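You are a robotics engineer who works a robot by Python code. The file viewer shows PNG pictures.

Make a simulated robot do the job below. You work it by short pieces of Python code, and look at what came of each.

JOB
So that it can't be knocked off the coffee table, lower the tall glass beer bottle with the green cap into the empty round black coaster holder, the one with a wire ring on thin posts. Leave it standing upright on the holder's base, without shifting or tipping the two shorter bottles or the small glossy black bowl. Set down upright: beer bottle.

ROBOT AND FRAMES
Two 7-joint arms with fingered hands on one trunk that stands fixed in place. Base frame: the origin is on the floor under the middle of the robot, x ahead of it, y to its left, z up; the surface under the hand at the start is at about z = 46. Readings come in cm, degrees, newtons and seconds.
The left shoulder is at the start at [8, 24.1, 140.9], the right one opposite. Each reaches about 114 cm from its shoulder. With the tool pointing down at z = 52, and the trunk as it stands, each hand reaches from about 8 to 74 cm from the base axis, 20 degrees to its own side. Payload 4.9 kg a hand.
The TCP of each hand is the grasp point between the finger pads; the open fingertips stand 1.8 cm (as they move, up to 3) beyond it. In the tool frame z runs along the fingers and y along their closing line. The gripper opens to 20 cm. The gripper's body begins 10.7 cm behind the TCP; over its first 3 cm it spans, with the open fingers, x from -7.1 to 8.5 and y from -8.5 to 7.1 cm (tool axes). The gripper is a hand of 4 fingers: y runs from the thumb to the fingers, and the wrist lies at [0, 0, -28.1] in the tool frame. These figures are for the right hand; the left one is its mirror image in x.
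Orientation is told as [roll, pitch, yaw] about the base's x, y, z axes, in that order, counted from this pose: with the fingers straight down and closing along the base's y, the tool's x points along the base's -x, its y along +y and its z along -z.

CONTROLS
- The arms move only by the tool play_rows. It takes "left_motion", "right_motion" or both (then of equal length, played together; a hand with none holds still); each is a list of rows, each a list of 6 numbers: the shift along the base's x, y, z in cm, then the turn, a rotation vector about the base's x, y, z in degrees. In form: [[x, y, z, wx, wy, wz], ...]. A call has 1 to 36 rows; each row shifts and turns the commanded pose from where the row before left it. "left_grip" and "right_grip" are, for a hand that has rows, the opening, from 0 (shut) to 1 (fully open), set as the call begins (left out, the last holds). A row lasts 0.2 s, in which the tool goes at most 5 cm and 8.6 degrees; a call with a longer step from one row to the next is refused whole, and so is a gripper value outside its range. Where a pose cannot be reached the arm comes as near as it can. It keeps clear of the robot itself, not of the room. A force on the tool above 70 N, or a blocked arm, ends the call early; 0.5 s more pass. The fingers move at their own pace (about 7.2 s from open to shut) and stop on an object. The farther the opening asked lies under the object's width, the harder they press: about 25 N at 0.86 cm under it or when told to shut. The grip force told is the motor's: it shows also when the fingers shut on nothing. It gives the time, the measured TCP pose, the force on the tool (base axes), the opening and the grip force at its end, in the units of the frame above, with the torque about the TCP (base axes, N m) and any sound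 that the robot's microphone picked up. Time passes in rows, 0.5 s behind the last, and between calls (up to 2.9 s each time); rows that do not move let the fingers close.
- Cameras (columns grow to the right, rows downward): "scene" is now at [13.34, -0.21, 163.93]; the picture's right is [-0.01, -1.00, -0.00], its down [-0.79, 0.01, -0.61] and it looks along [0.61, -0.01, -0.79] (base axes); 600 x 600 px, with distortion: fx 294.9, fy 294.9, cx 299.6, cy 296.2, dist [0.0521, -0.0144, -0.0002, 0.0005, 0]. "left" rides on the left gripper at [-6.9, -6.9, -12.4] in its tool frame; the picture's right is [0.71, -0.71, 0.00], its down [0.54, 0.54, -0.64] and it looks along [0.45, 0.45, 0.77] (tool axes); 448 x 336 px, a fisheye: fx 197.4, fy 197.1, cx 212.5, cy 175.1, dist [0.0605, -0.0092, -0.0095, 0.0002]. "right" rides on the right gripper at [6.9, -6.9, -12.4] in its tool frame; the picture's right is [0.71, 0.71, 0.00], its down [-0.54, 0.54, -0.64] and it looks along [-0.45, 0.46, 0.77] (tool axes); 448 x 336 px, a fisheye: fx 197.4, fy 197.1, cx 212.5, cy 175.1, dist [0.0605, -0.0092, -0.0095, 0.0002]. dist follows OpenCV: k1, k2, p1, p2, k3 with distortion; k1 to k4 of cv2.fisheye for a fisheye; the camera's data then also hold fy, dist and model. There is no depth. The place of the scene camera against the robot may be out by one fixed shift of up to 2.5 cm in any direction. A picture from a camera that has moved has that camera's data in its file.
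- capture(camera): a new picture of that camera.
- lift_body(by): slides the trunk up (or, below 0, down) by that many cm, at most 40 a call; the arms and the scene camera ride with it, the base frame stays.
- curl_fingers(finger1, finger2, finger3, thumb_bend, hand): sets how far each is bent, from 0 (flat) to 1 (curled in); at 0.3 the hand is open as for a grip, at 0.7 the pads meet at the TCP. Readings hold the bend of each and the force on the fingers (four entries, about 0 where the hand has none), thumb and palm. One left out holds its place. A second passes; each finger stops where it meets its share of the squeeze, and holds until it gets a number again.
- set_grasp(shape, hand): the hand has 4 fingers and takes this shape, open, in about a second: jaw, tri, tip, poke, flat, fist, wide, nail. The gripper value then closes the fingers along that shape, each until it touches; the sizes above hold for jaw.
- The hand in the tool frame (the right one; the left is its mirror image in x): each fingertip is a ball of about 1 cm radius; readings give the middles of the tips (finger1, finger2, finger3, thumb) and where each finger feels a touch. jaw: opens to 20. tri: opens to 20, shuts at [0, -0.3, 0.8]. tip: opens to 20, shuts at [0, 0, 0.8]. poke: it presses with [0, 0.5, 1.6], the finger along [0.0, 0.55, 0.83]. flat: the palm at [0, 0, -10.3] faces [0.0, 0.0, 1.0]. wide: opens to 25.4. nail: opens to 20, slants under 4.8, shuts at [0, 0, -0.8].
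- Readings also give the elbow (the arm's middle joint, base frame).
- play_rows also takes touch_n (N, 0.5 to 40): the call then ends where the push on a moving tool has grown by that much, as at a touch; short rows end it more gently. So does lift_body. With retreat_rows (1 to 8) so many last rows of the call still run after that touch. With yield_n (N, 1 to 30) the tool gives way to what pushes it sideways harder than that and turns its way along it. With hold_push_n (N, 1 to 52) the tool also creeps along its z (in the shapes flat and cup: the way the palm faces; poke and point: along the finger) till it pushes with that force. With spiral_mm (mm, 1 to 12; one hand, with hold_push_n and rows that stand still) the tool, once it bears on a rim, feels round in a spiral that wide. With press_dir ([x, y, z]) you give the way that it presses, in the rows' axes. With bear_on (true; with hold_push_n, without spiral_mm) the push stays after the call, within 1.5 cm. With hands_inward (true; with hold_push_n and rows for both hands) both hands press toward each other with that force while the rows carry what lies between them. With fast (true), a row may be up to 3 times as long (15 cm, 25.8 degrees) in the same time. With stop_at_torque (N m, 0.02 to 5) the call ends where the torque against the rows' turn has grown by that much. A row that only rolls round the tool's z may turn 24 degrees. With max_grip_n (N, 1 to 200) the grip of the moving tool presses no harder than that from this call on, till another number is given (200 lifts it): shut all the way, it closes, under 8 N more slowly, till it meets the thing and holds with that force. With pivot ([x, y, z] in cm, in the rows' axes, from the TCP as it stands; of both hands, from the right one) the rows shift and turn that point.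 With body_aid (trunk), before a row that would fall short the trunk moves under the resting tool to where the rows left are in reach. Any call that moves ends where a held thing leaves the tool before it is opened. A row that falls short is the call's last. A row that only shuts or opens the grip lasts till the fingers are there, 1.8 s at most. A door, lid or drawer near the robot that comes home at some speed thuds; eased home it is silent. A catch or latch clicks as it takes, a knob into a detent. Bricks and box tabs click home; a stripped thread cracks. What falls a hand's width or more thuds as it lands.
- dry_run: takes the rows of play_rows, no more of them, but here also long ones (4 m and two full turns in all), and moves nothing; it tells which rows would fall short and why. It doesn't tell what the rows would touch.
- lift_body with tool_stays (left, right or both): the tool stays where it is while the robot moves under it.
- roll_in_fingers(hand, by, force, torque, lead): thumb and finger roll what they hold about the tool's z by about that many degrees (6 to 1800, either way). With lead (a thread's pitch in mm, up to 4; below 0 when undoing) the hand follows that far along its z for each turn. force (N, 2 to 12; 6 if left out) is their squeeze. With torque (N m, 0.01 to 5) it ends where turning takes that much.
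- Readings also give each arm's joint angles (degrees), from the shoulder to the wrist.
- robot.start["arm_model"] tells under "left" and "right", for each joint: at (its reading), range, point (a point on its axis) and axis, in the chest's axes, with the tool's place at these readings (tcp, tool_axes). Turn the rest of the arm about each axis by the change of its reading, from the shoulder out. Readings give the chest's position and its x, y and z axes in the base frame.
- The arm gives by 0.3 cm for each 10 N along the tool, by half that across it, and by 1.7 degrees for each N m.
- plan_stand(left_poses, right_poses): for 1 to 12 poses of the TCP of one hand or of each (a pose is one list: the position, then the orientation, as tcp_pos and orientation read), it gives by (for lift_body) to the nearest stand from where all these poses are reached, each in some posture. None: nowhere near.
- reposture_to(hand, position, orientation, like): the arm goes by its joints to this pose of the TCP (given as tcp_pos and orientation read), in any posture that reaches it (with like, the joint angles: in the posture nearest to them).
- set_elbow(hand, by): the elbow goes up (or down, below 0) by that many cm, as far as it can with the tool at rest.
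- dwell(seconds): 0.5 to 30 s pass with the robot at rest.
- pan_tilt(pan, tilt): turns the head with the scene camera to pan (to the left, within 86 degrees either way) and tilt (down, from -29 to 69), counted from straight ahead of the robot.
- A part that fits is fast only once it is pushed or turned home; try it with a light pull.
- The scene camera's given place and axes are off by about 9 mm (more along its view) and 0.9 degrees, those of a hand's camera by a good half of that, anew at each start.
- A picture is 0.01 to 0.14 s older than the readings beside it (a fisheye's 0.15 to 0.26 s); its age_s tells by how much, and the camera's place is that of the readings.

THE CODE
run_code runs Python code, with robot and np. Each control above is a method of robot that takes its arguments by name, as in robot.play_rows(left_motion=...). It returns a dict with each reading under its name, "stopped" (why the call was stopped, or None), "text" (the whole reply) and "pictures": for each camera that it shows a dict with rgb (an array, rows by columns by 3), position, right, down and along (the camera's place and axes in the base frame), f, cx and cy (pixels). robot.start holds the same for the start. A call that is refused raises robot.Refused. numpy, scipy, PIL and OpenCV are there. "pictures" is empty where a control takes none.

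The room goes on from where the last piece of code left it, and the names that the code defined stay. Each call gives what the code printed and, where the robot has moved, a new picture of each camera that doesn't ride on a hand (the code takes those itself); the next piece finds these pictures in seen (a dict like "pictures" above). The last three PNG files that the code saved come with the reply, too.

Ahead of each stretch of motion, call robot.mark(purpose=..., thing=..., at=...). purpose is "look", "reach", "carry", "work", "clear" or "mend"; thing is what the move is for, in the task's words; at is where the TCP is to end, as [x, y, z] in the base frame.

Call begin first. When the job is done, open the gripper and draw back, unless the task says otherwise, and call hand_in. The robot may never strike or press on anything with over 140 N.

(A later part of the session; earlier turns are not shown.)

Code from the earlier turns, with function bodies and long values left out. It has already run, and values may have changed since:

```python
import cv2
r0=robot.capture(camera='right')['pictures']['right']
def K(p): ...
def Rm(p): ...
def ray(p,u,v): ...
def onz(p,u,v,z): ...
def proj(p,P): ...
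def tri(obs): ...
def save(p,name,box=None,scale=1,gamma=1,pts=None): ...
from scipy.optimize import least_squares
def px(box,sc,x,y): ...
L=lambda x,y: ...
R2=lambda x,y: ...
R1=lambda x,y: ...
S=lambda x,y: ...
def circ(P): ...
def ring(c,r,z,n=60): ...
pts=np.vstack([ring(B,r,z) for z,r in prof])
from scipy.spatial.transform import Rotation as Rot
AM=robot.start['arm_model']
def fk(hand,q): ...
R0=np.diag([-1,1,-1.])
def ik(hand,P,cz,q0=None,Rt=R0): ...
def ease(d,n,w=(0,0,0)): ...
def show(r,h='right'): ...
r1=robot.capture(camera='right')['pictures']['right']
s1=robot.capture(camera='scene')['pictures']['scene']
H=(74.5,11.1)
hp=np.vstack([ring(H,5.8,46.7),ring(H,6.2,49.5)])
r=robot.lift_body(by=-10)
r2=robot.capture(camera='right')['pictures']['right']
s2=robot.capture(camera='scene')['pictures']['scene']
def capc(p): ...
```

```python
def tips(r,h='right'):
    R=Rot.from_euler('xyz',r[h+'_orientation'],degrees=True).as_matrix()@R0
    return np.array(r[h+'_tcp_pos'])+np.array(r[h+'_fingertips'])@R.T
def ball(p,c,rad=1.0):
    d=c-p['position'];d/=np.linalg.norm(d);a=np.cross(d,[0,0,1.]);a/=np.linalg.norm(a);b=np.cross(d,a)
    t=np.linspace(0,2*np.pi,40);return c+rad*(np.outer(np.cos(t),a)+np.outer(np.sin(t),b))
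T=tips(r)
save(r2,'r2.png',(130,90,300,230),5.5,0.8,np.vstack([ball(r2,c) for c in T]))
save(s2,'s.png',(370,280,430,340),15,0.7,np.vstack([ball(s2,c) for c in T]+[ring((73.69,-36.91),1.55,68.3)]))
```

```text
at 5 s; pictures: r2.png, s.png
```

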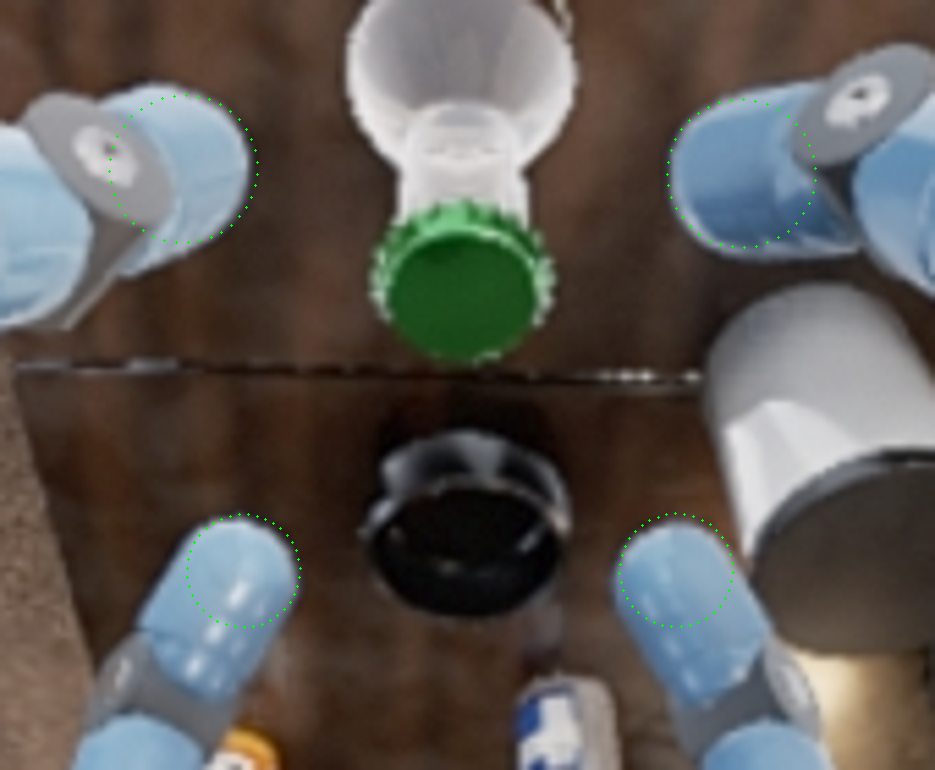

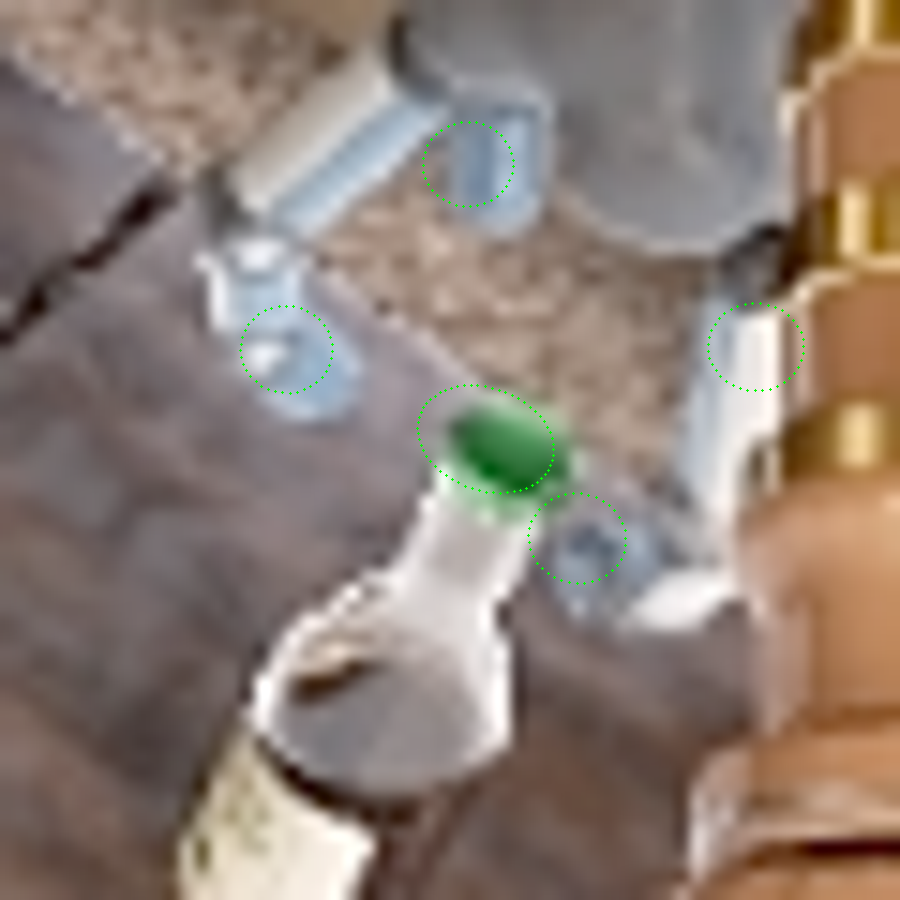

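```python
robot.mark(purpose='reach',thing='beer bottle',at=[73.68,-36.88,66.4])
d=np.array([73.68,-36.88,66.4])-np.array(r['right_tcp_pos'])
r=robot.play_rows(right_motion=ease(d,6),right_grip=0.26)
show(r)
r3=robot.capture(camera='right')['pictures']['right']
if r['stopped'] is None and max(r['right_finger forces'])<1 and np.linalg.norm(np.array(r['right_tcp_pos'])[:2]-[73.68,-36.88])<0.3:
    r=robot.play_rows(right_motion=[[0]*6]*3,right_grip=0.0)
    show(r)
    print(r['text'])
r4=robot.capture(camera='right')['pictures']['right']
save(r3,'r.png',None,2,0.8)
save(r4,'r2.png',None,2,0.8)
```

```text
stopped None t 6.9
  tcp_pos [73.65, -36.96, 66.42]
  orientation [0.0, 0.1, 0.0]
  contact_force [-0.1, 0.0, -0.6]
  moment [0.02, -0.03, 0.0]
  finger_gap 5.17
  finger_force 0.1
  finger forces [0.1, 0.0, 0.0, 0.1, 0.0, 0.0]
  fingertips [[3.48, 0.01, 0.77], [-0.02, 3.5, 0.83], [-3.51, 0.0, 0.79], [0.05, -3.5, 0.78]]
  joint angles [8.4, 29.0, 4.3, 68.1, -2.1, -97.0, -102.5]
stopped None t 9.5
  tcp_pos [73.84, -36.91, 66.27]
  orientation [0.0, 0.0, 0.1]
  contact_force [-0.5, 0.1, 1.2]
  moment [-0.01, -0.03, 0.03]
  finger_gap 1.76
  finger_force 25.2
  finger forces [21.1, 24.5, 20.4, 0.0, 25.2, 0.0]
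  fingertips [[1.86, -0.08, 0.86], [-0.06, 2.05, 0.84], [-1.86, 0.02, 0.8], [-0.05, -1.65, 0.87]]
  joint angles [8.4, 28.9, 4.4, 68.2, -2.0, -97.0, -102.6]
clock: 9.5
left_tcp_pos: [50.65, 35.79, 71.4]
left_orientation: [0.0, 0.1, 0.0]
left_contact_force: [-0.8, 0.6, 0.3]
left_mean force: [0.09, -0.03, -0.02]
left_moment: [-0.01, 0.0, 0.02]
left_finger_gap: 19.99
left_finger_force: 0.0
left_shape: jaw
left_bend: [0.3, 0.3, 0.3, 0.3]
left_finger forces: [0.0, 0.1, 0.0, 0.1, 0.0, 0.2]
left_fingertips: [[-10.98, -0.04, 0.81], [0.04, 10.99, 0.82], [11.01, -0.02, 0.87], [0.07, -10.99, 0.84]]
left_joint angles: [0.8, 0.6, 14.5, 114.1, -0.2, -114.5, 74.6]
left_elbow: [12.49, 25.25, 86.15]
right_tcp_pos: [73.84, -36.91, 66.27]
right_orientation: [0.0, 0.0, 0.1]
right_contact_force: [-0.5, 0.1, 1.2]
right_mean force: [0.09, -0.22, 0.17]
right_moment: [-0.01, -0.03, 0.03]
right_finger_gap: 1.76
right_finger_force: 25.2
right_shape: jaw
right_bend: [0.67, 0.65, 0.67, 0.67]
right_finger forces: [21.1, 24.5, 20.4, 0.0, 25.2, 0.0]
right_fingertips: [[1.86, -0.08, 0.86], [-0.06, 2.05, 0.84], [-1.86, 0.02, 0.8], [-0.05, -1.65, 0.87]]
right_touch: [[1.27, 0.11, 0.78], [0.04, 1.51, 0.78], [-1.14, 0.12, 0.81], [0.11, -0.99, 0.79]]
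right_joint angles: [8.4, 28.9, 4.4, 68.2, -2.0, -97.0, -102.6]
right_elbow: [32.86, -28.0, 93.68]
right joints allow a turn about the tool's z of: [300.0, -80.0]
trunk travel left (down, up): [-32.7, 51.3]
chest position: [0.55, -0.06, 131.01]
chest axes: [[1.0, 0.0, -0.004], [0.0, 1.0, 0.0002], [0.004, -0.0002, 1.0]]
head pan, tilt: [-0.6, 52.0]
at 10 s; pictures: scene, r.png, r2.png
```

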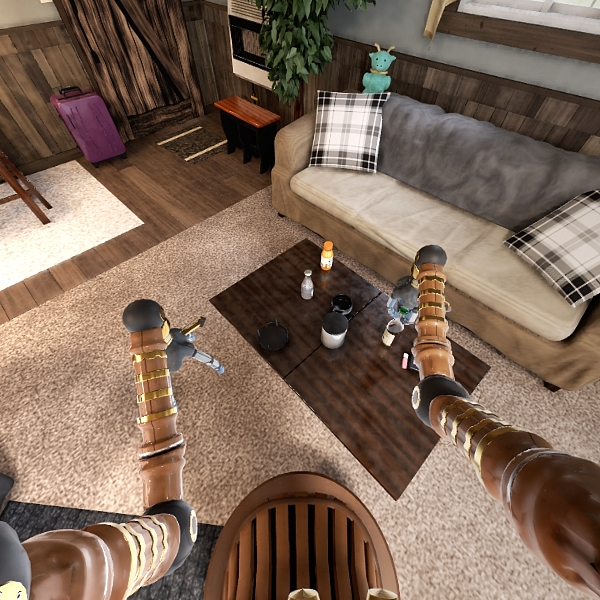

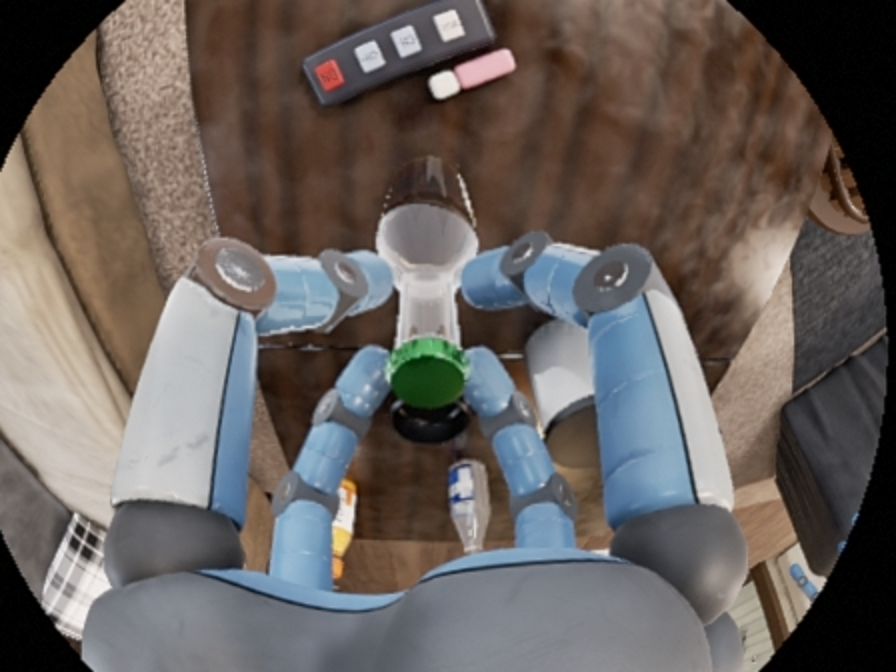

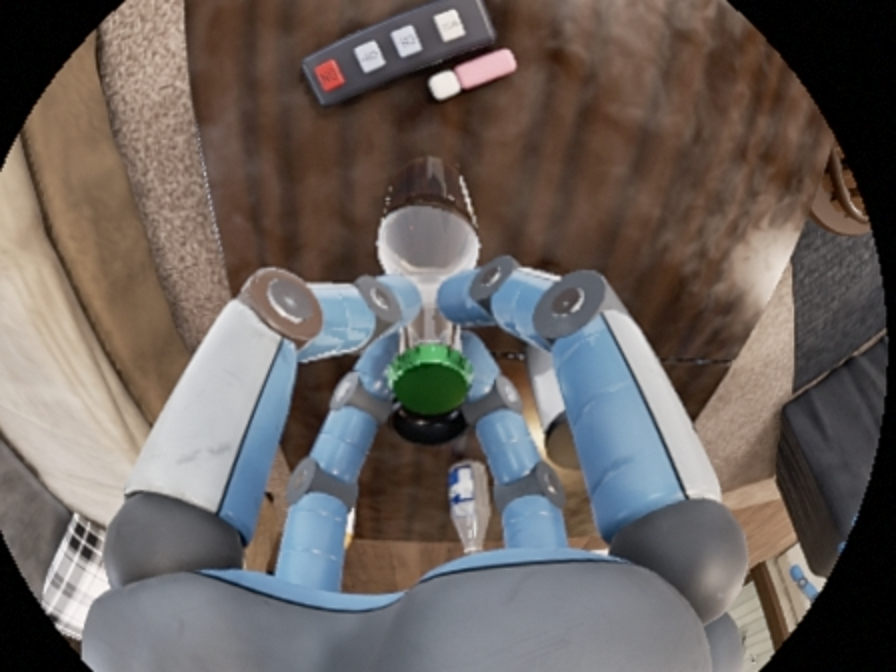

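```python
robot.mark(purpose='carry',thing='beer bottle',at=[74.5,10.9,67.1])
r=robot.play_rows(right_motion=ease([0.2,1.0,10],8))
show(r)
r5=robot.capture(camera='right')['pictures']['right']
s5=robot.capture(camera='scene')['pictures']['scene']
save(r5,'r.png',None,2,0.8)
save(s5,'s.png',(240,260,450,380),4.5,0.7,np.vstack([ring((74.7,-14),5.3,58.2),ring((74.7,-14),5.3,46),hp]))
```

```text
stopped None t 11.6
  tcp_pos [74.13, -35.71, 76.6]
  orientation [0.0, 0.0, 0.0]
  contact_force [0.0, -0.6, -4.0]
  moment [0.03, 0.04, 0.0]
  finger_gap 1.73
  finger_force 24.7
  finger forces [21.7, 33.3, 25.4, 0.0, 0.1, 0.1]
  fingertips [[1.33, -0.37, 0.56], [0.08, 2.82, 1.09], [-1.4, -0.35, 0.48], [0.03, -0.97, 0.47]]
  joint angles [7.8, 31.0, 3.5, 79.1, -1.8, -109.9, -101.4]
at 12 s; pictures: scene, r.png, s.png
```

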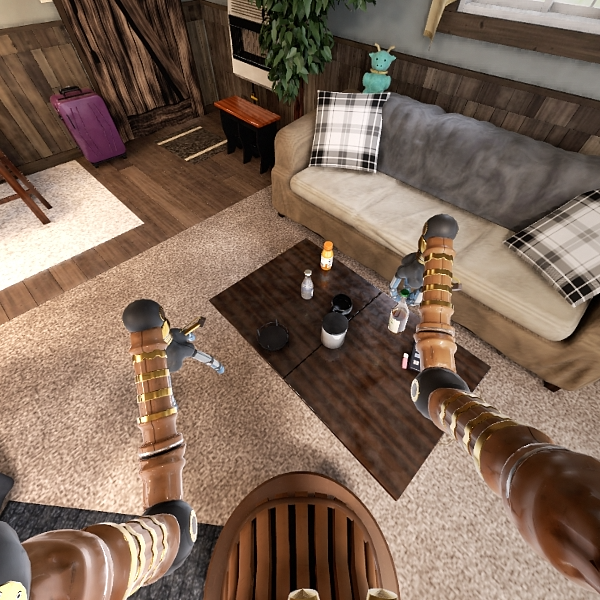

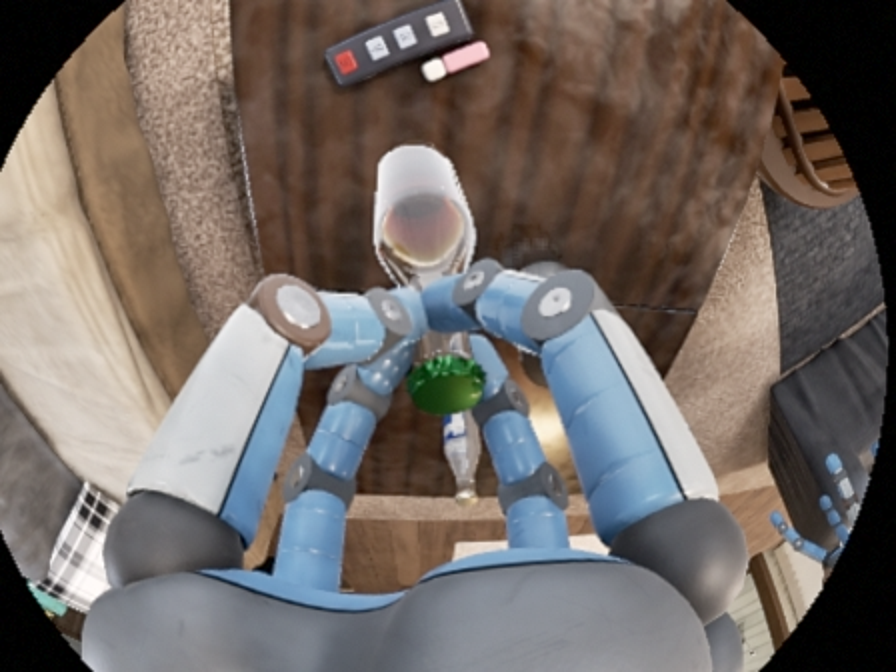

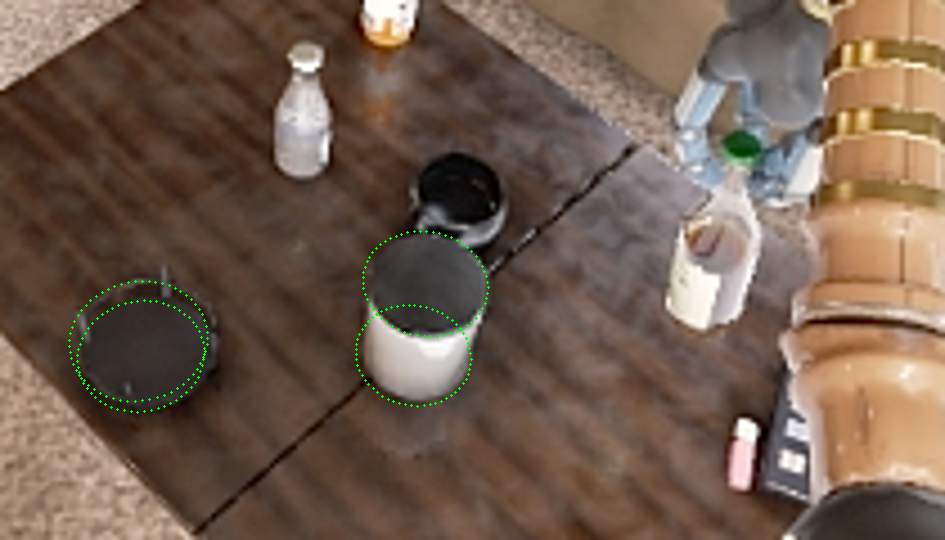

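```python
print(r['text'][r['text'].find('right_tcp'):])
c=robot.capture(camera='right');print(c['text'][:1500])
r5=c['pictures']['right']
s5=robot.capture(camera='scene')['pictures']['scene']
save(r5,'r.png',(160,60,270,220),6,0.8)
save(s5,'s.png',(375,280,435,340),15,0.8)
save(r4,'r2.png',(160,60,270,220),6,0.7)
```

```text
right_tcp_pos: [74.13, -35.71, 76.6]
right_orientation: [0.0, 0.0, 0.0]
right_contact_force: [0.0, -0.6, -4.0]
right_moment: [0.03, 0.04, 0.0]
right_finger_gap: 1.73
right_finger_force: 24.7
right_shape: jaw
right_bend: [0.7, 0.62, 0.7, 0.67]
right_finger forces: [21.7, 33.3, 25.4, 0.0, 0.1, 0.1]
right_fingertips: [[1.33, -0.37, 0.56], [0.08, 2.82, 1.09], [-1.4, -0.35, 0.48], [0.03, -0.97, 0.47]]
right_touch: [[0.79, -0.19, 0.6], [0.07, 2.16, 0.97], [-0.87, -0.17, 0.7], -]
right_joint angles: [7.8, 31.0, 3.5, 79.1, -1.8, -109.9, -101.4]
right_elbow: [34.39, -27.88, 94.62]
right joints allow a turn about the tool's z of: [310.0, -80.0]
trunk travel left (down, up): [-32.7, 51.3]
chest position: [0.49, -0.01, 130.97]
chest axes: [[1.0, 0.0, -0.0042], [0.0, 1.0, 0.0003], [0.0042, -0.0003, 1.0]]
head pan, tilt: [-0.6, 52.0]
taken
at 12 s; pictures: r.png, s.png, r2.png
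```

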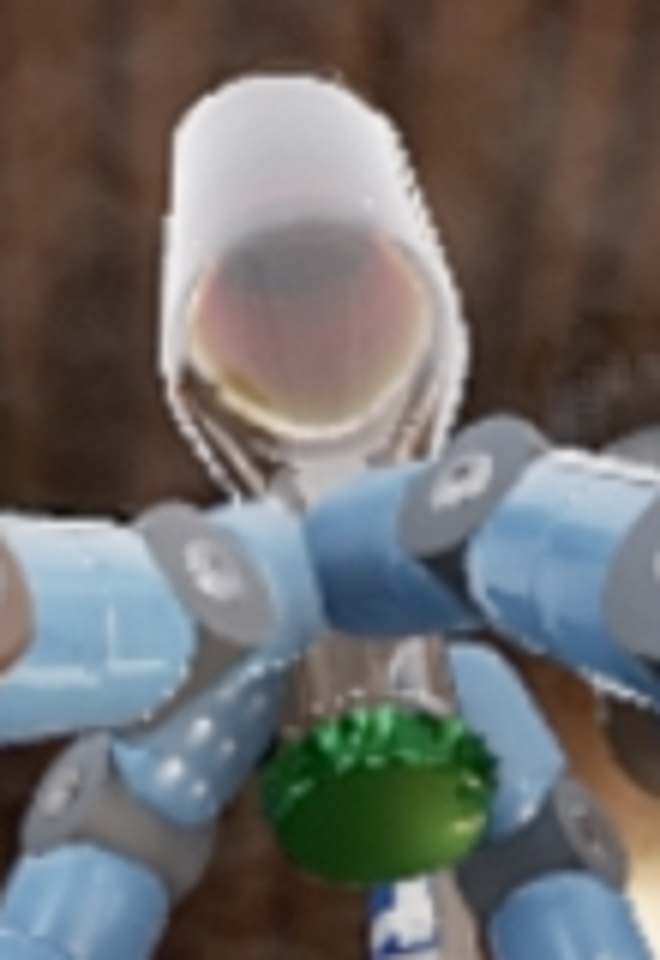

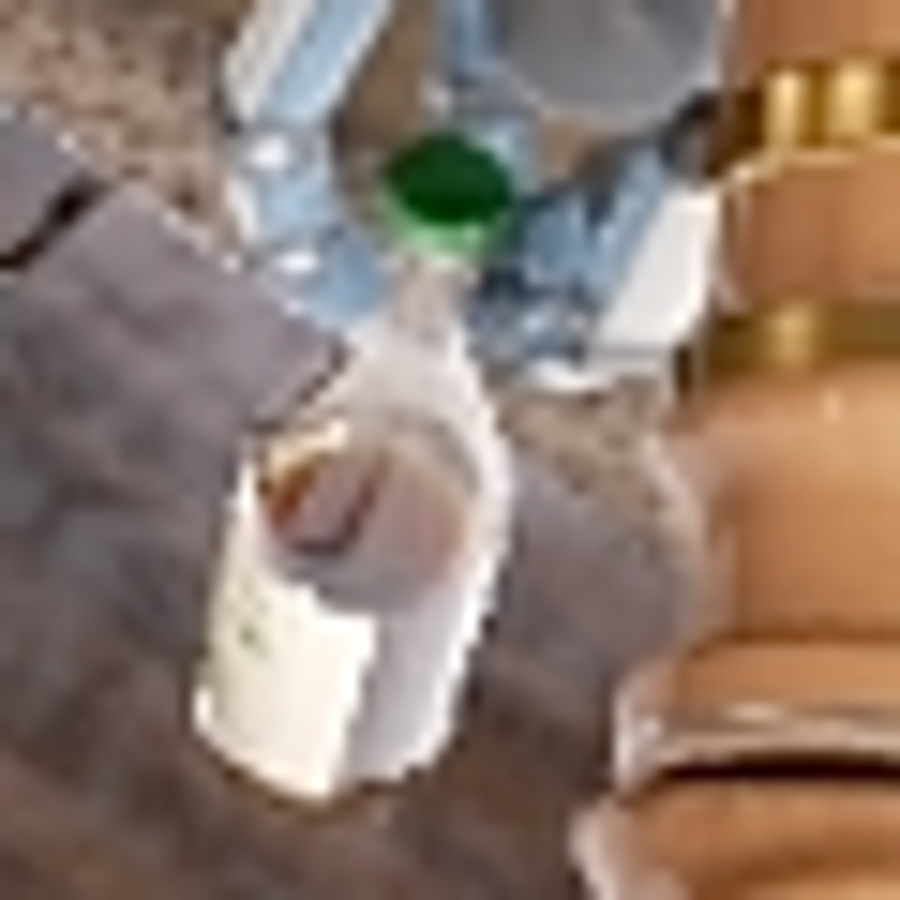

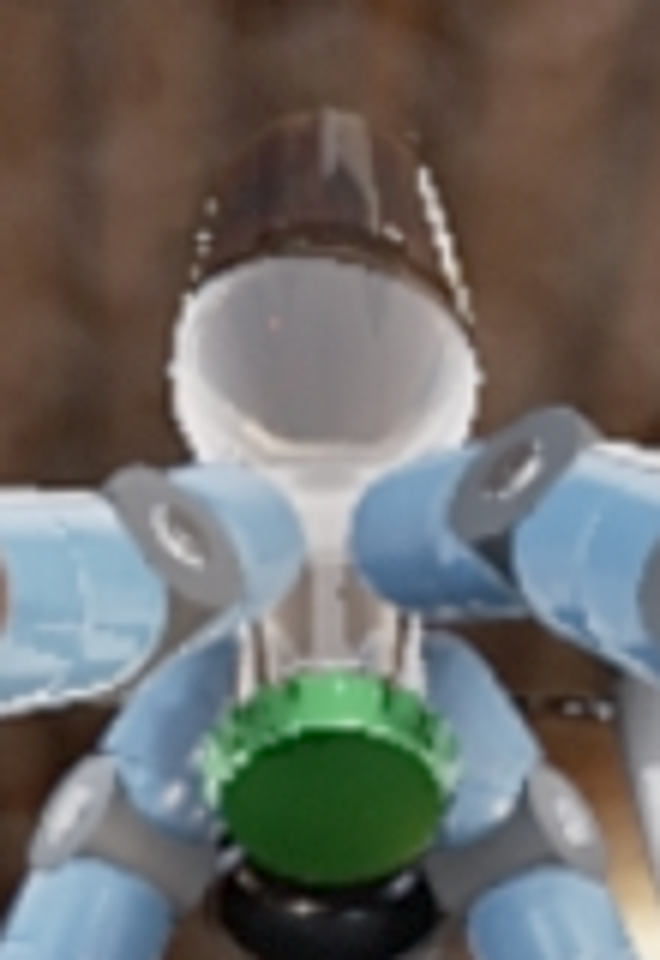

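```python
def fitb(side,bottom,caps,neck,x0,Lb=22.4,rb=2.85,w=2.0):
    # x: cap centre (3), tilt (2), radius
    def f(x):
        C=x[:3];a=np.array([x[3],x[4],1.]);a/=np.linalg.norm(a);res=[]
        for o,d in side:
            n=np.cross(d,a);n/=np.linalg.norm(n);res.append(abs((o-C)@n)-x[5])
        Bc=C-a*Lb
        for o,d in bottom:
            P=o+d*((Bc-o)@a)/(d@a);res.append(np.linalg.norm(P-Bc)-rb)
        for o,d in caps: res+=list(2*np.cross(C-o,d))
        if neck is not None: res+=list(w*np.cross(neck-C,a))
        res.append(x[5]-3.0)
        return res
    s=least_squares(f,x0);x=s.x;a=np.array([x[3],x[4],1.]);a/=np.linalg.norm(a)
    print('cap',x[:3],'tilt x,y',np.degrees(np.arctan(x[3:5])),'r',round(x[5],2),'bottom',x[:3]-a*Lb,'rms',np.sqrt(np.mean(s.fun**2)).round(3))
    return x[:3],a
def bpts(C,a):
    u=np.cross(a,[1,0,0.]);u/=np.linalg.norm(u);v=np.cross(a,u);t=np.linspace(0,2*np.pi,50)
    return np.vstack([C-a*h+rr*(np.outer(np.cos(t),u)+np.outer(np.sin(t),v)) for h,rr in [(0.2,1.55),(10.6,3),(22.4,2.85)]])
def fixs(s,du=1.5,dv=1.0):
    q=dict(s);q['cx']=s['cx']+du;q['cy']=s['cy']+dv;return q
RR=lambda p,l:[ray(p,*px((160,60),6,*q)) for q in l]
s5f=fixs(s5)
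SS=lambda l:[ray(s5f,*px((375,280),15,*q)) for q in l]
side_r=[(172,160),(168,230),(163,300),(163,350),(410,170),(435,235),(460,305)]
bot_r=[(190,110),(230,84),(280,74),(330,82),(375,108)]
side_s=[(238,490),(218,590),(200,690),(505,530),(478,625),(450,715)]
bot_s=[(225,750),(270,780),(320,797),(380,783),(425,760)]
neck=np.array(r['right_tcp_pos'])+R0@np.array([-0.03,0.85,0.75])
print('hand cam only');fitb(RR(r5,side_r),RR(r5,bot_r),RR(r5,[(378,795)]),neck,[74,-34,78,0,0,3])
print('both');C,a=fitb(RR(r5,side_r)+SS(side_s),RR(r5,bot_r)+SS(bot_s),RR(r5,[(378,795)])+SS([(447,195)]),neck,[74,-34,78,0,0,3])
print('before lift');fitb(RR(r4,[(205,215),(178,320),(172,370),(435,200),(468,310),(478,375)]),RR(r4,[(245,145),(285,118),(335,108),(385,122)]),RR(r4,[(333,780)]),np.array([73.84,-36.91+0.22,66.27-.8]),[74,-37,68,0,0,3])
save(r5,'r.png',(160,60,270,220),6,0.8,bpts(C,a))
save(s5f,'s.png',(375,280,435,340),15,0.8,bpts(C,a))
```

```text
hand cam only
cap [ 74.19 -34.58  78.43] tilt x,y [0.51 6.39] r 3.07 bottom [ 73.99 -37.07  56.17] rms 0.082
both
cap [ 73.97 -34.56  78.38] tilt x,y [-0.52  7.04] r 3.02 bottom [ 74.17 -37.31  56.15] rms 0.239
before lift
cap [ 73.86 -36.66  68.48] tilt x,y [0.56 0.26] r 3.01 bottom [ 73.64 -36.77  46.08] rms 0.059
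at 12 s; pictures: r.png, s.png
```

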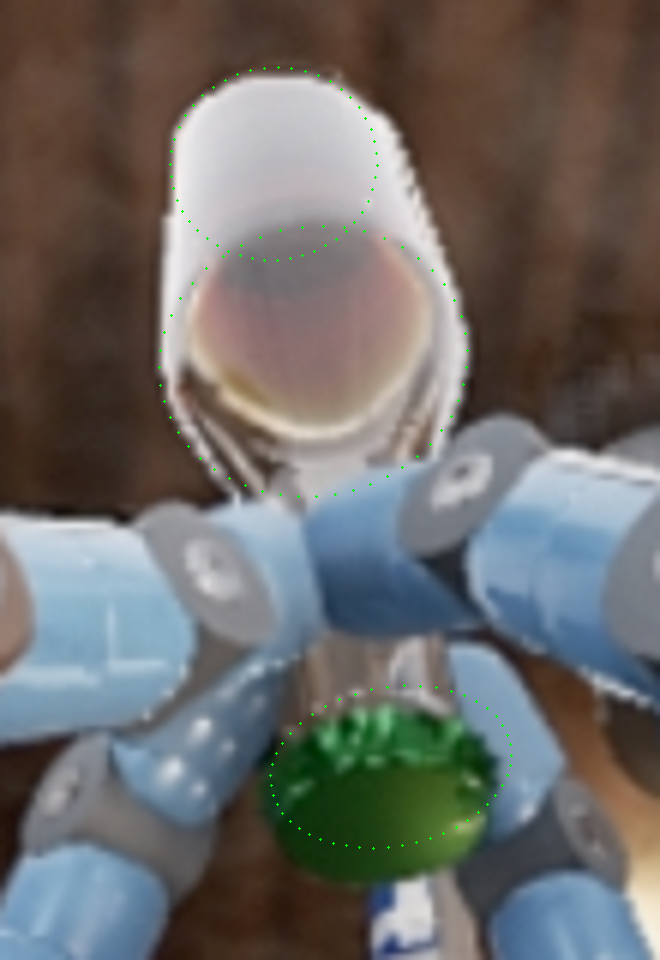

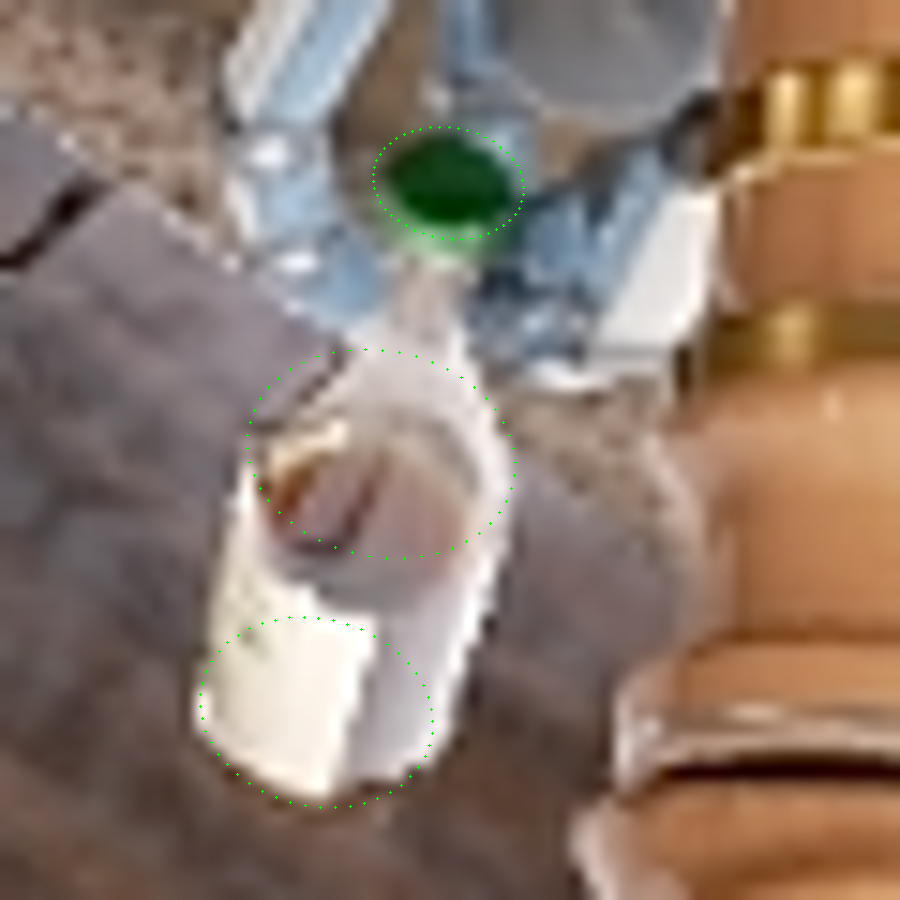

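```python
r=robot.dwell(seconds=0.5)
show(r);print(r['right_touch'],r.get('right_mean force'))
r6=robot.capture(camera='right')['pictures']['right']
save(r6,'r.png',(160,60,270,220),6,0.8)
from scipy.interpolate import CubicSpline
def path(wps,n,w=(0,0,0)):
    wps=np.array(wps,float);s=np.r_[0,np.cumsum(np.linalg.norm(np.diff(wps,axis=0),axis=1))]
    cs=CubicSpline(s,wps,bc_type='natural');e=(1-np.cos(np.linspace(0,np.pi,n+1)))/2
    P=cs(e*s[-1]);return [list(map(float,np.r_[d,np.array(w)*k])) for d,k in zip(np.diff(P,axis=0),np.diff(e))],P
p0=np.array(r['right_tcp_pos'])
rows,P=path([p0,[74.3,-30,82],[74.4,-21,84],[74.5,-6,84],[74.5,5,82],[74.5,10.1,76.5]],24,(6.3,0,0))
print(P)
print(robot.dry_run(right_motion=rows)['text'])
```

```text
stopped None t 12.1
  tcp_pos [74.14, -35.72, 76.6]
  orientation [0.0, 0.0, 0.0]
  contact_force [-0.4, 0.0, -3.5]
  moment [0.08, -0.02, 0.02]
  finger_gap 1.68
  finger_force 25.0
  finger forces [21.6, 34.7, 26.0, 0.0, 0.0, 0.0]
  fingertips [[1.27, -0.21, 0.51], [0.08, 2.82, 1.09], [-1.4, -0.35, 0.48], [0.03, -0.97, 0.47]]
  joint angles [7.8, 31.0, 3.5, 79.0, -1.8, -109.9, -101.4]
[[0.78, -0.1, 0.64], [0.11, 2.21, 1.07], [-0.89, -0.06, 0.69], None] [0.17, -0.14, -4.34]
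[[ 74.14 -35.72  76.6 ]
 [ 74.14 -35.58  76.77]
 [ 74.16 -35.14  77.28]
 [ 74.18 -34.43  78.11]
 [ 74.22 -33.42  79.22]
 [ 74.25 -32.08  80.5 ]
 [ 74.29 -30.36  81.79]
 [ 74.33 -28.16  82.83]
 [ 74.36 -25.48  83.53]
 [ 74.39 -22.45  83.9 ]
 [ 74.41 -19.26  84.08]
 [ 74.44 -16.02  84.15]
 [ 74.47 -12.75  84.14]
 [ 74.49  -9.45  84.07]
 [ 74.5   -6.14  84.  ]
 [ 74.5   -2.85  83.91]
 [ 74.5    0.22  83.63]
 [ 74.5    2.89  82.99]
 [ 74.5    5.05  81.97]
 [ 74.5    6.71  80.65]
 [ 74.5    7.96  79.3 ]
 [ 74.5    8.9   78.12]
 [ 74.5    9.57  77.23]
 [ 74.5    9.97  76.68]
 [ 74.5   10.1   76.5 ]]
every row is in reach
right fingertips at the last pose, as now bent (base frame): [[73.0, 9.7, 75.9], [74.2, 12.9, 75.6], [75.7, 9.6, 75.9], [74.3, 9.0, 75.8]]
at 12 s; pictures: scene, r.png
```

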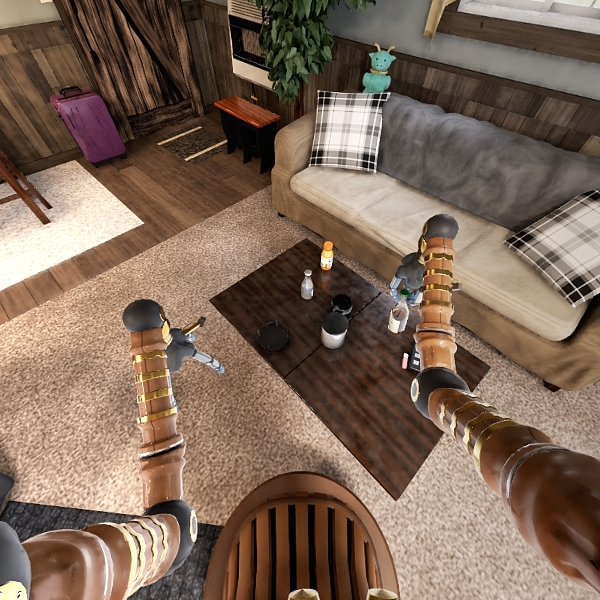

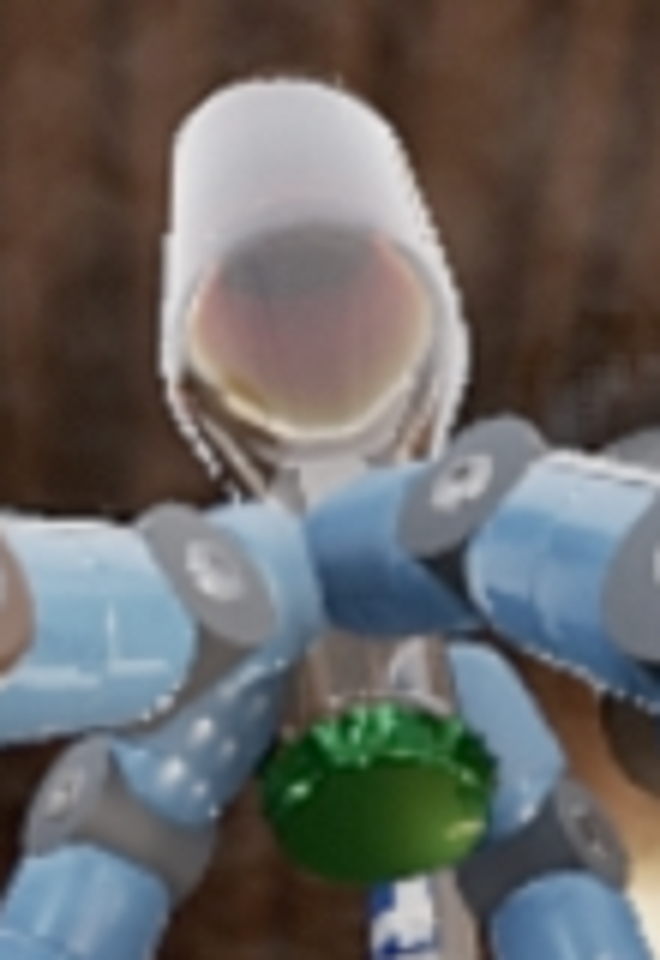

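```python
robot.mark(purpose='carry',thing='beer bottle',at=[74.5,10.1,67.1])
rows,P=path([p0,[74.3,-30,82],[74.4,-21,84],[74.5,-6,84],[74.5,5,81.5],[74.5,10.1,75.0]],26,(5.8,0,0))
r=robot.play_rows(right_motion=rows)
show(r);print(r.get('right_touch'))
r7=robot.capture(camera='right')['pictures']['right']
s7=robot.capture(camera='scene')['pictures']['scene']
save(r7,'r.png',(160,40,270,220),6,0.7)
save(s7,'s.png',(235,280,305,360),12,0.7)
save(r7,'r2.png',None,2,0.7,hp)
```

```text
stopped None t 18.5
  tcp_pos [74.4, 9.97, 74.88]
  orientation [5.6, 0.2, 0.3]
  contact_force [0.0, -0.1, -4.4]
  moment [-0.01, 0.04, 0.02]
  finger_gap 1.67
  finger_force 24.9
  finger forces [21.2, 34.5, 25.6, 0.1, 0.1, 0.0]
  fingertips [[1.27, -0.21, 0.51], [0.08, 2.82, 1.09], [-1.4, -0.35, 0.48], [0.07, -1.04, 0.39]]
  joint angles [-46.0, 45.1, 42.3, 61.6, -23.0, -96.2, -80.3]
[[0.87, -0.15, 0.6], [0.04, 2.18, 1.04], [-0.96, -0.09, 0.73], None]
at 19 s; pictures: scene, r.png, s.png, r2.png
```

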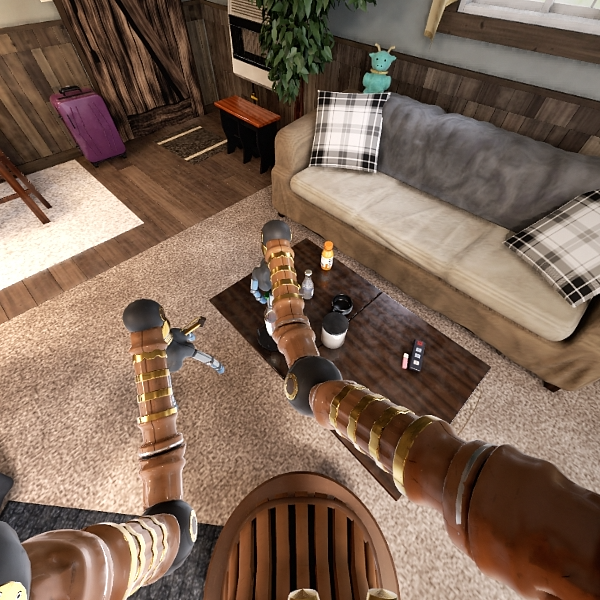

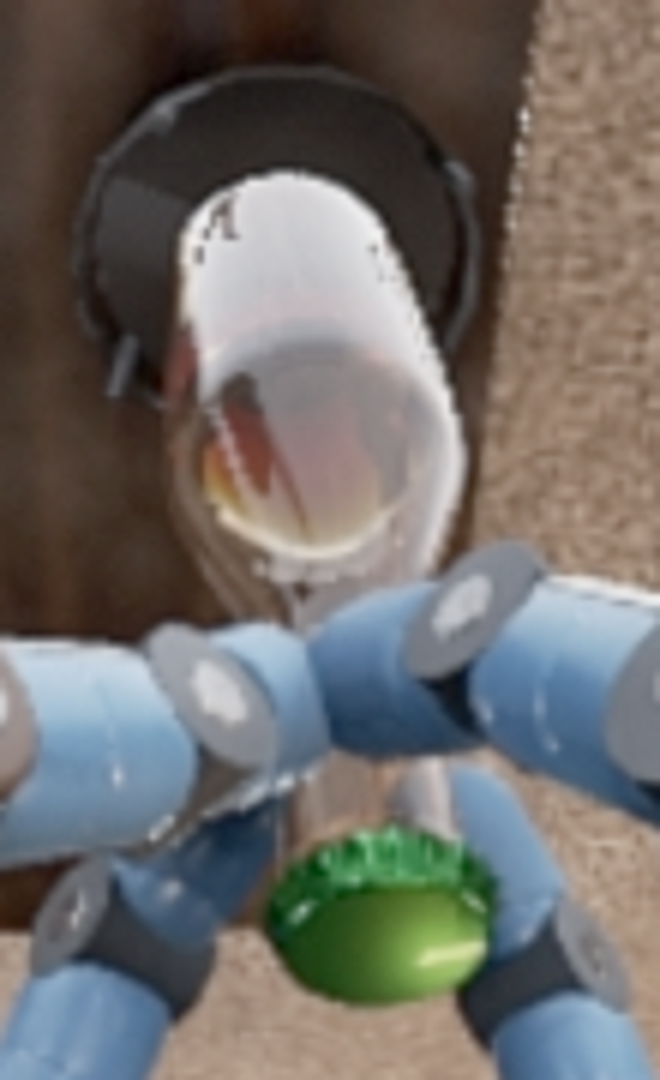

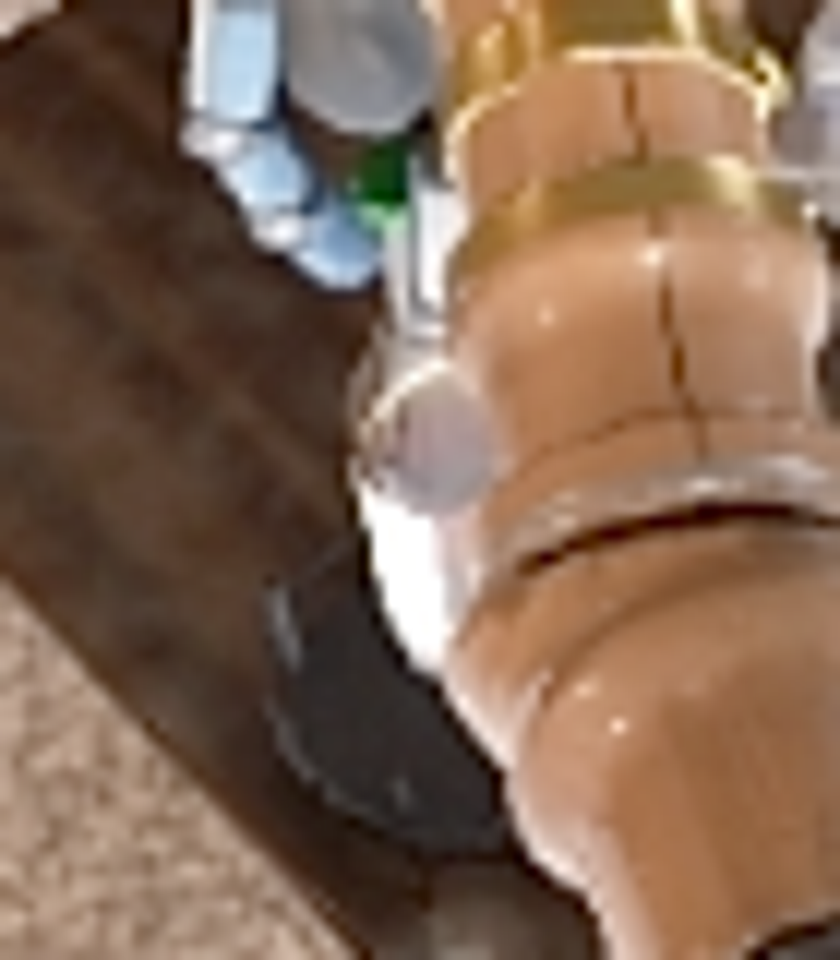

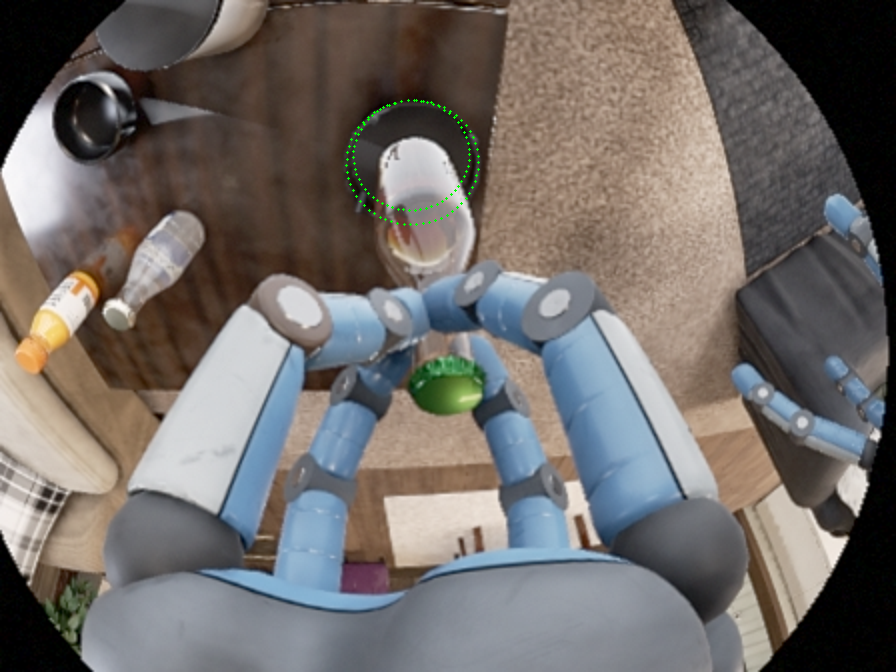

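```python
R7=lambda l:[ray(r7,*px((160,40),6,*q)) for q in l]
def toolpt(r,v): return np.array(r['right_tcp_pos'])+Rot.from_euler('xyz',r['right_orientation'],degrees=True).as_matrix()@R0@np.array(v)
C,a=fitb(R7([(178,260),(171,340),(165,440),(405,265),(435,345),(460,420)]),R7([(200,207),(240,180),(290,171),(340,186),(375,214)]),R7([(381,915)]),toolpt(r,[-0.03,0.87,0.75]),[74,11,77,0,0,3])
ringp=[px((160,40),6,*q) for q in [(80,260),(95,175),(135,125),(220,78),(275,71),(330,77),(400,115),(475,240),(465,310),(92,325)]]
for z in (49,49.5,50): print(z,circ(np.array([onz(r7,*q,z) for q in ringp])))
save(r7,'r.png',(160,40,270,220),6,0.7,bpts(C,a))
save(fixs(s7,2,-0.5),'s.png',(235,280,305,360),12,0.7,np.vstack([bpts(C,a),ball(s7,tips(r)[1]),ring(H,6.2,49.5)]))
l7=robot.capture(camera='left')['pictures']['left']
save(l7,'l.png',None,2,0.8,bpts(C,a))
```

```text
cap [74.46 11.02 76.62] tilt x,y [1.96 1.91] r 3.01 bottom [73.7  10.27 54.25] rms 0.049
49 (np.float64(74.85625800440734), np.float64(11.389917665275675), np.float64(6.319436947116711))
49.5 (np.float64(74.7584383239221), np.float64(11.262488668401602), np.float64(6.235289983772454))
50 (np.float64(74.66061864343752), np.float64(11.135059671527415), np.float64(6.151143020428941))
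at 19 s; pictures: r.png, s.png, l.png
```

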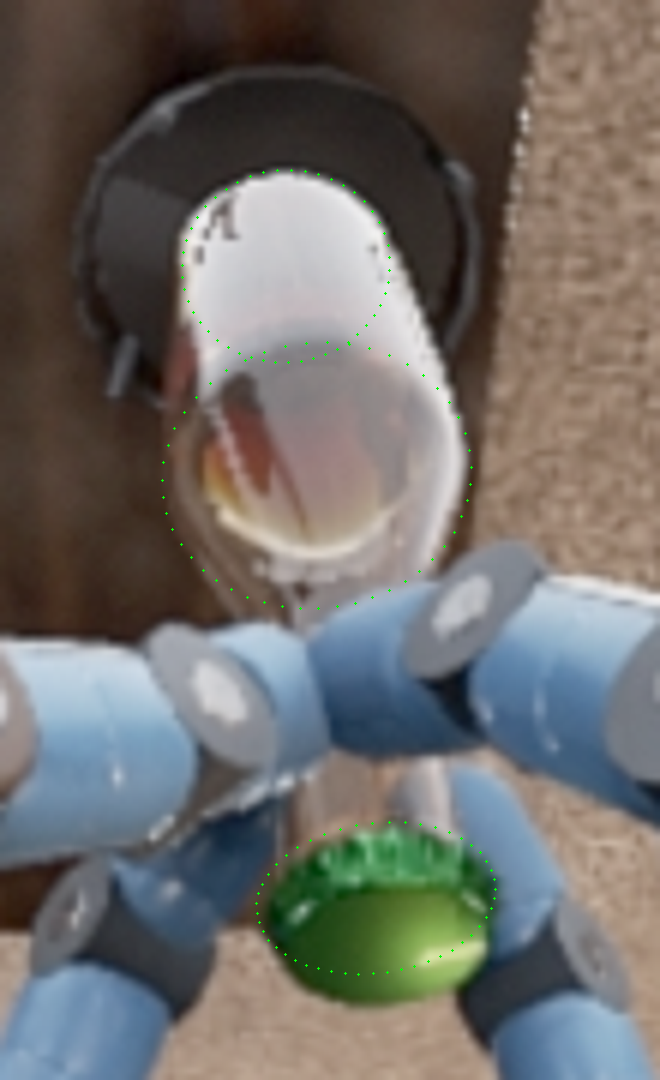

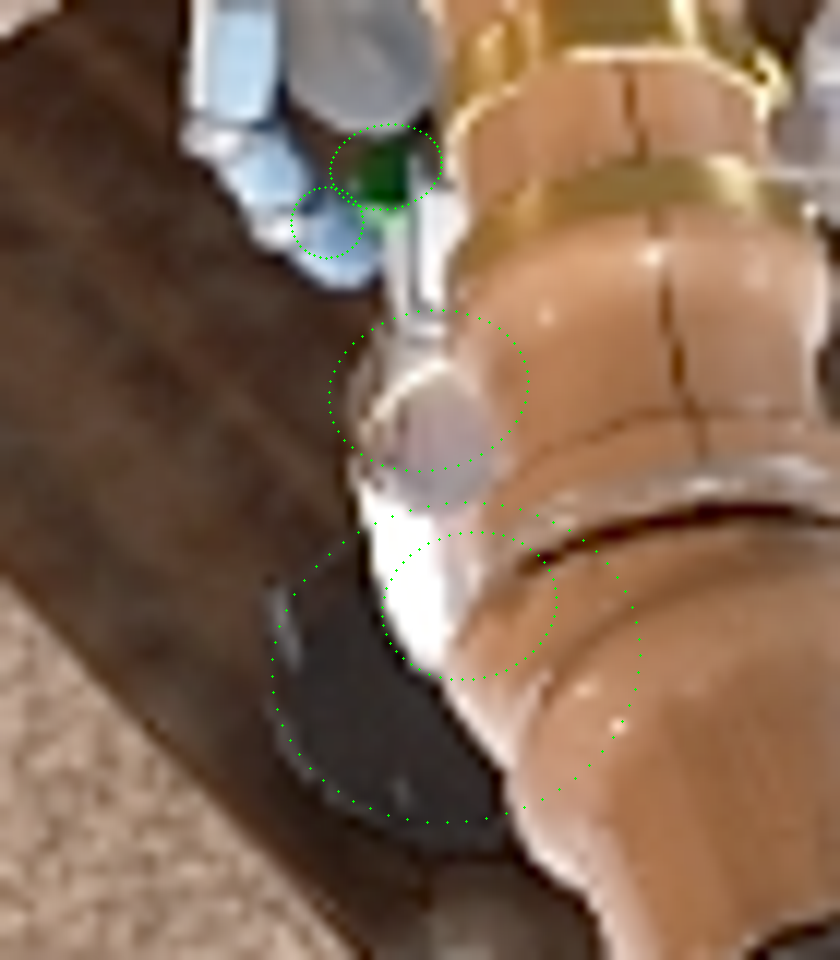

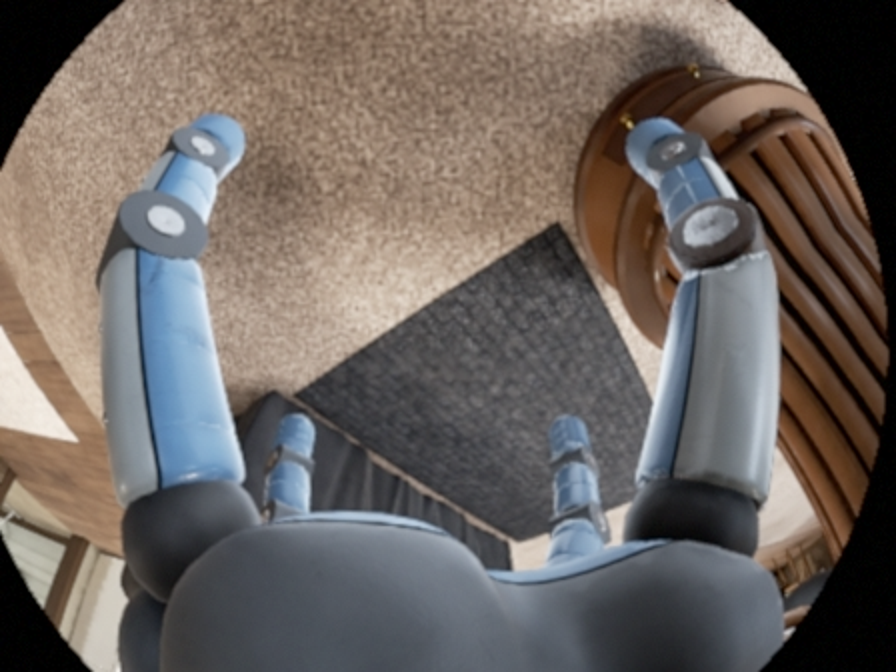

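```python
robot.mark(purpose='carry',thing='beer bottle',at=[74.65,10.2,67.2])
r=robot.play_rows(right_motion=ease([0.25,0.25,-5.7],7,(1.7,-1.5,0)))
show(r)
r8=robot.capture(camera='right')['pictures']['right']
if r['stopped'] is None and r['right_contact_force'][2]<-2.5:
    r=robot.play_rows(right_motion=[[0,0,-0.25,0,0,0]]*12,touch_n=3.0)
    show(r)
r9=robot.capture(camera='right')['pictures']['right']
save(r8,'r.png',(160,40,270,220),6,0.7)
save(r9,'r2.png',(160,40,270,220),6,0.7)
```

```text
stopped None t 20.3
  tcp_pos [74.56, 10.23, 69.02]
  orientation [7.3, -1.5, -0.1]
  contact_force [0.3, 0.2, -3.8]
  moment [-0.03, -0.01, -0.01]
  finger_gap 1.67
  finger_force 25.1
  finger forces [21.5, 34.5, 25.7, 0.0, 0.0, 0.0]
  fingertips [[1.27, -0.21, 0.51], [0.08, 2.82, 1.09], [-1.4, -0.35, 0.48], [0.07, -1.04, 0.39]]
  joint angles [-45.5, 43.4, 44.0, 56.4, -21.6, -87.6, -80.0]
stopped stopped in row 8 (right hand): the force on the tool changed by as much as was asked; the commanded pose now lies on the row's line, as far along as the tool got t 22.4
  tcp_pos [74.56, 10.19, 67.7]
  orientation [7.3, -1.5, -0.1]
  contact_force [-0.5, 0.1, -3.2]
  moment [-0.04, 0.0, 0.03]
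  finger_gap 1.67
  finger_force 24.9
  finger forces [21.6, 34.6, 25.8, 0.0, 0.0, 0.0]
  fingertips [[1.27, -0.21, 0.51], [0.08, 2.82, 1.09], [-1.4, -0.35, 0.48], [0.07, -1.04, 0.39]]
  joint angles [-44.7, 43.2, 43.7, 54.3, -21.3, -85.7, -79.8]
at 22 s; pictures: scene, r.png, r2.png
```

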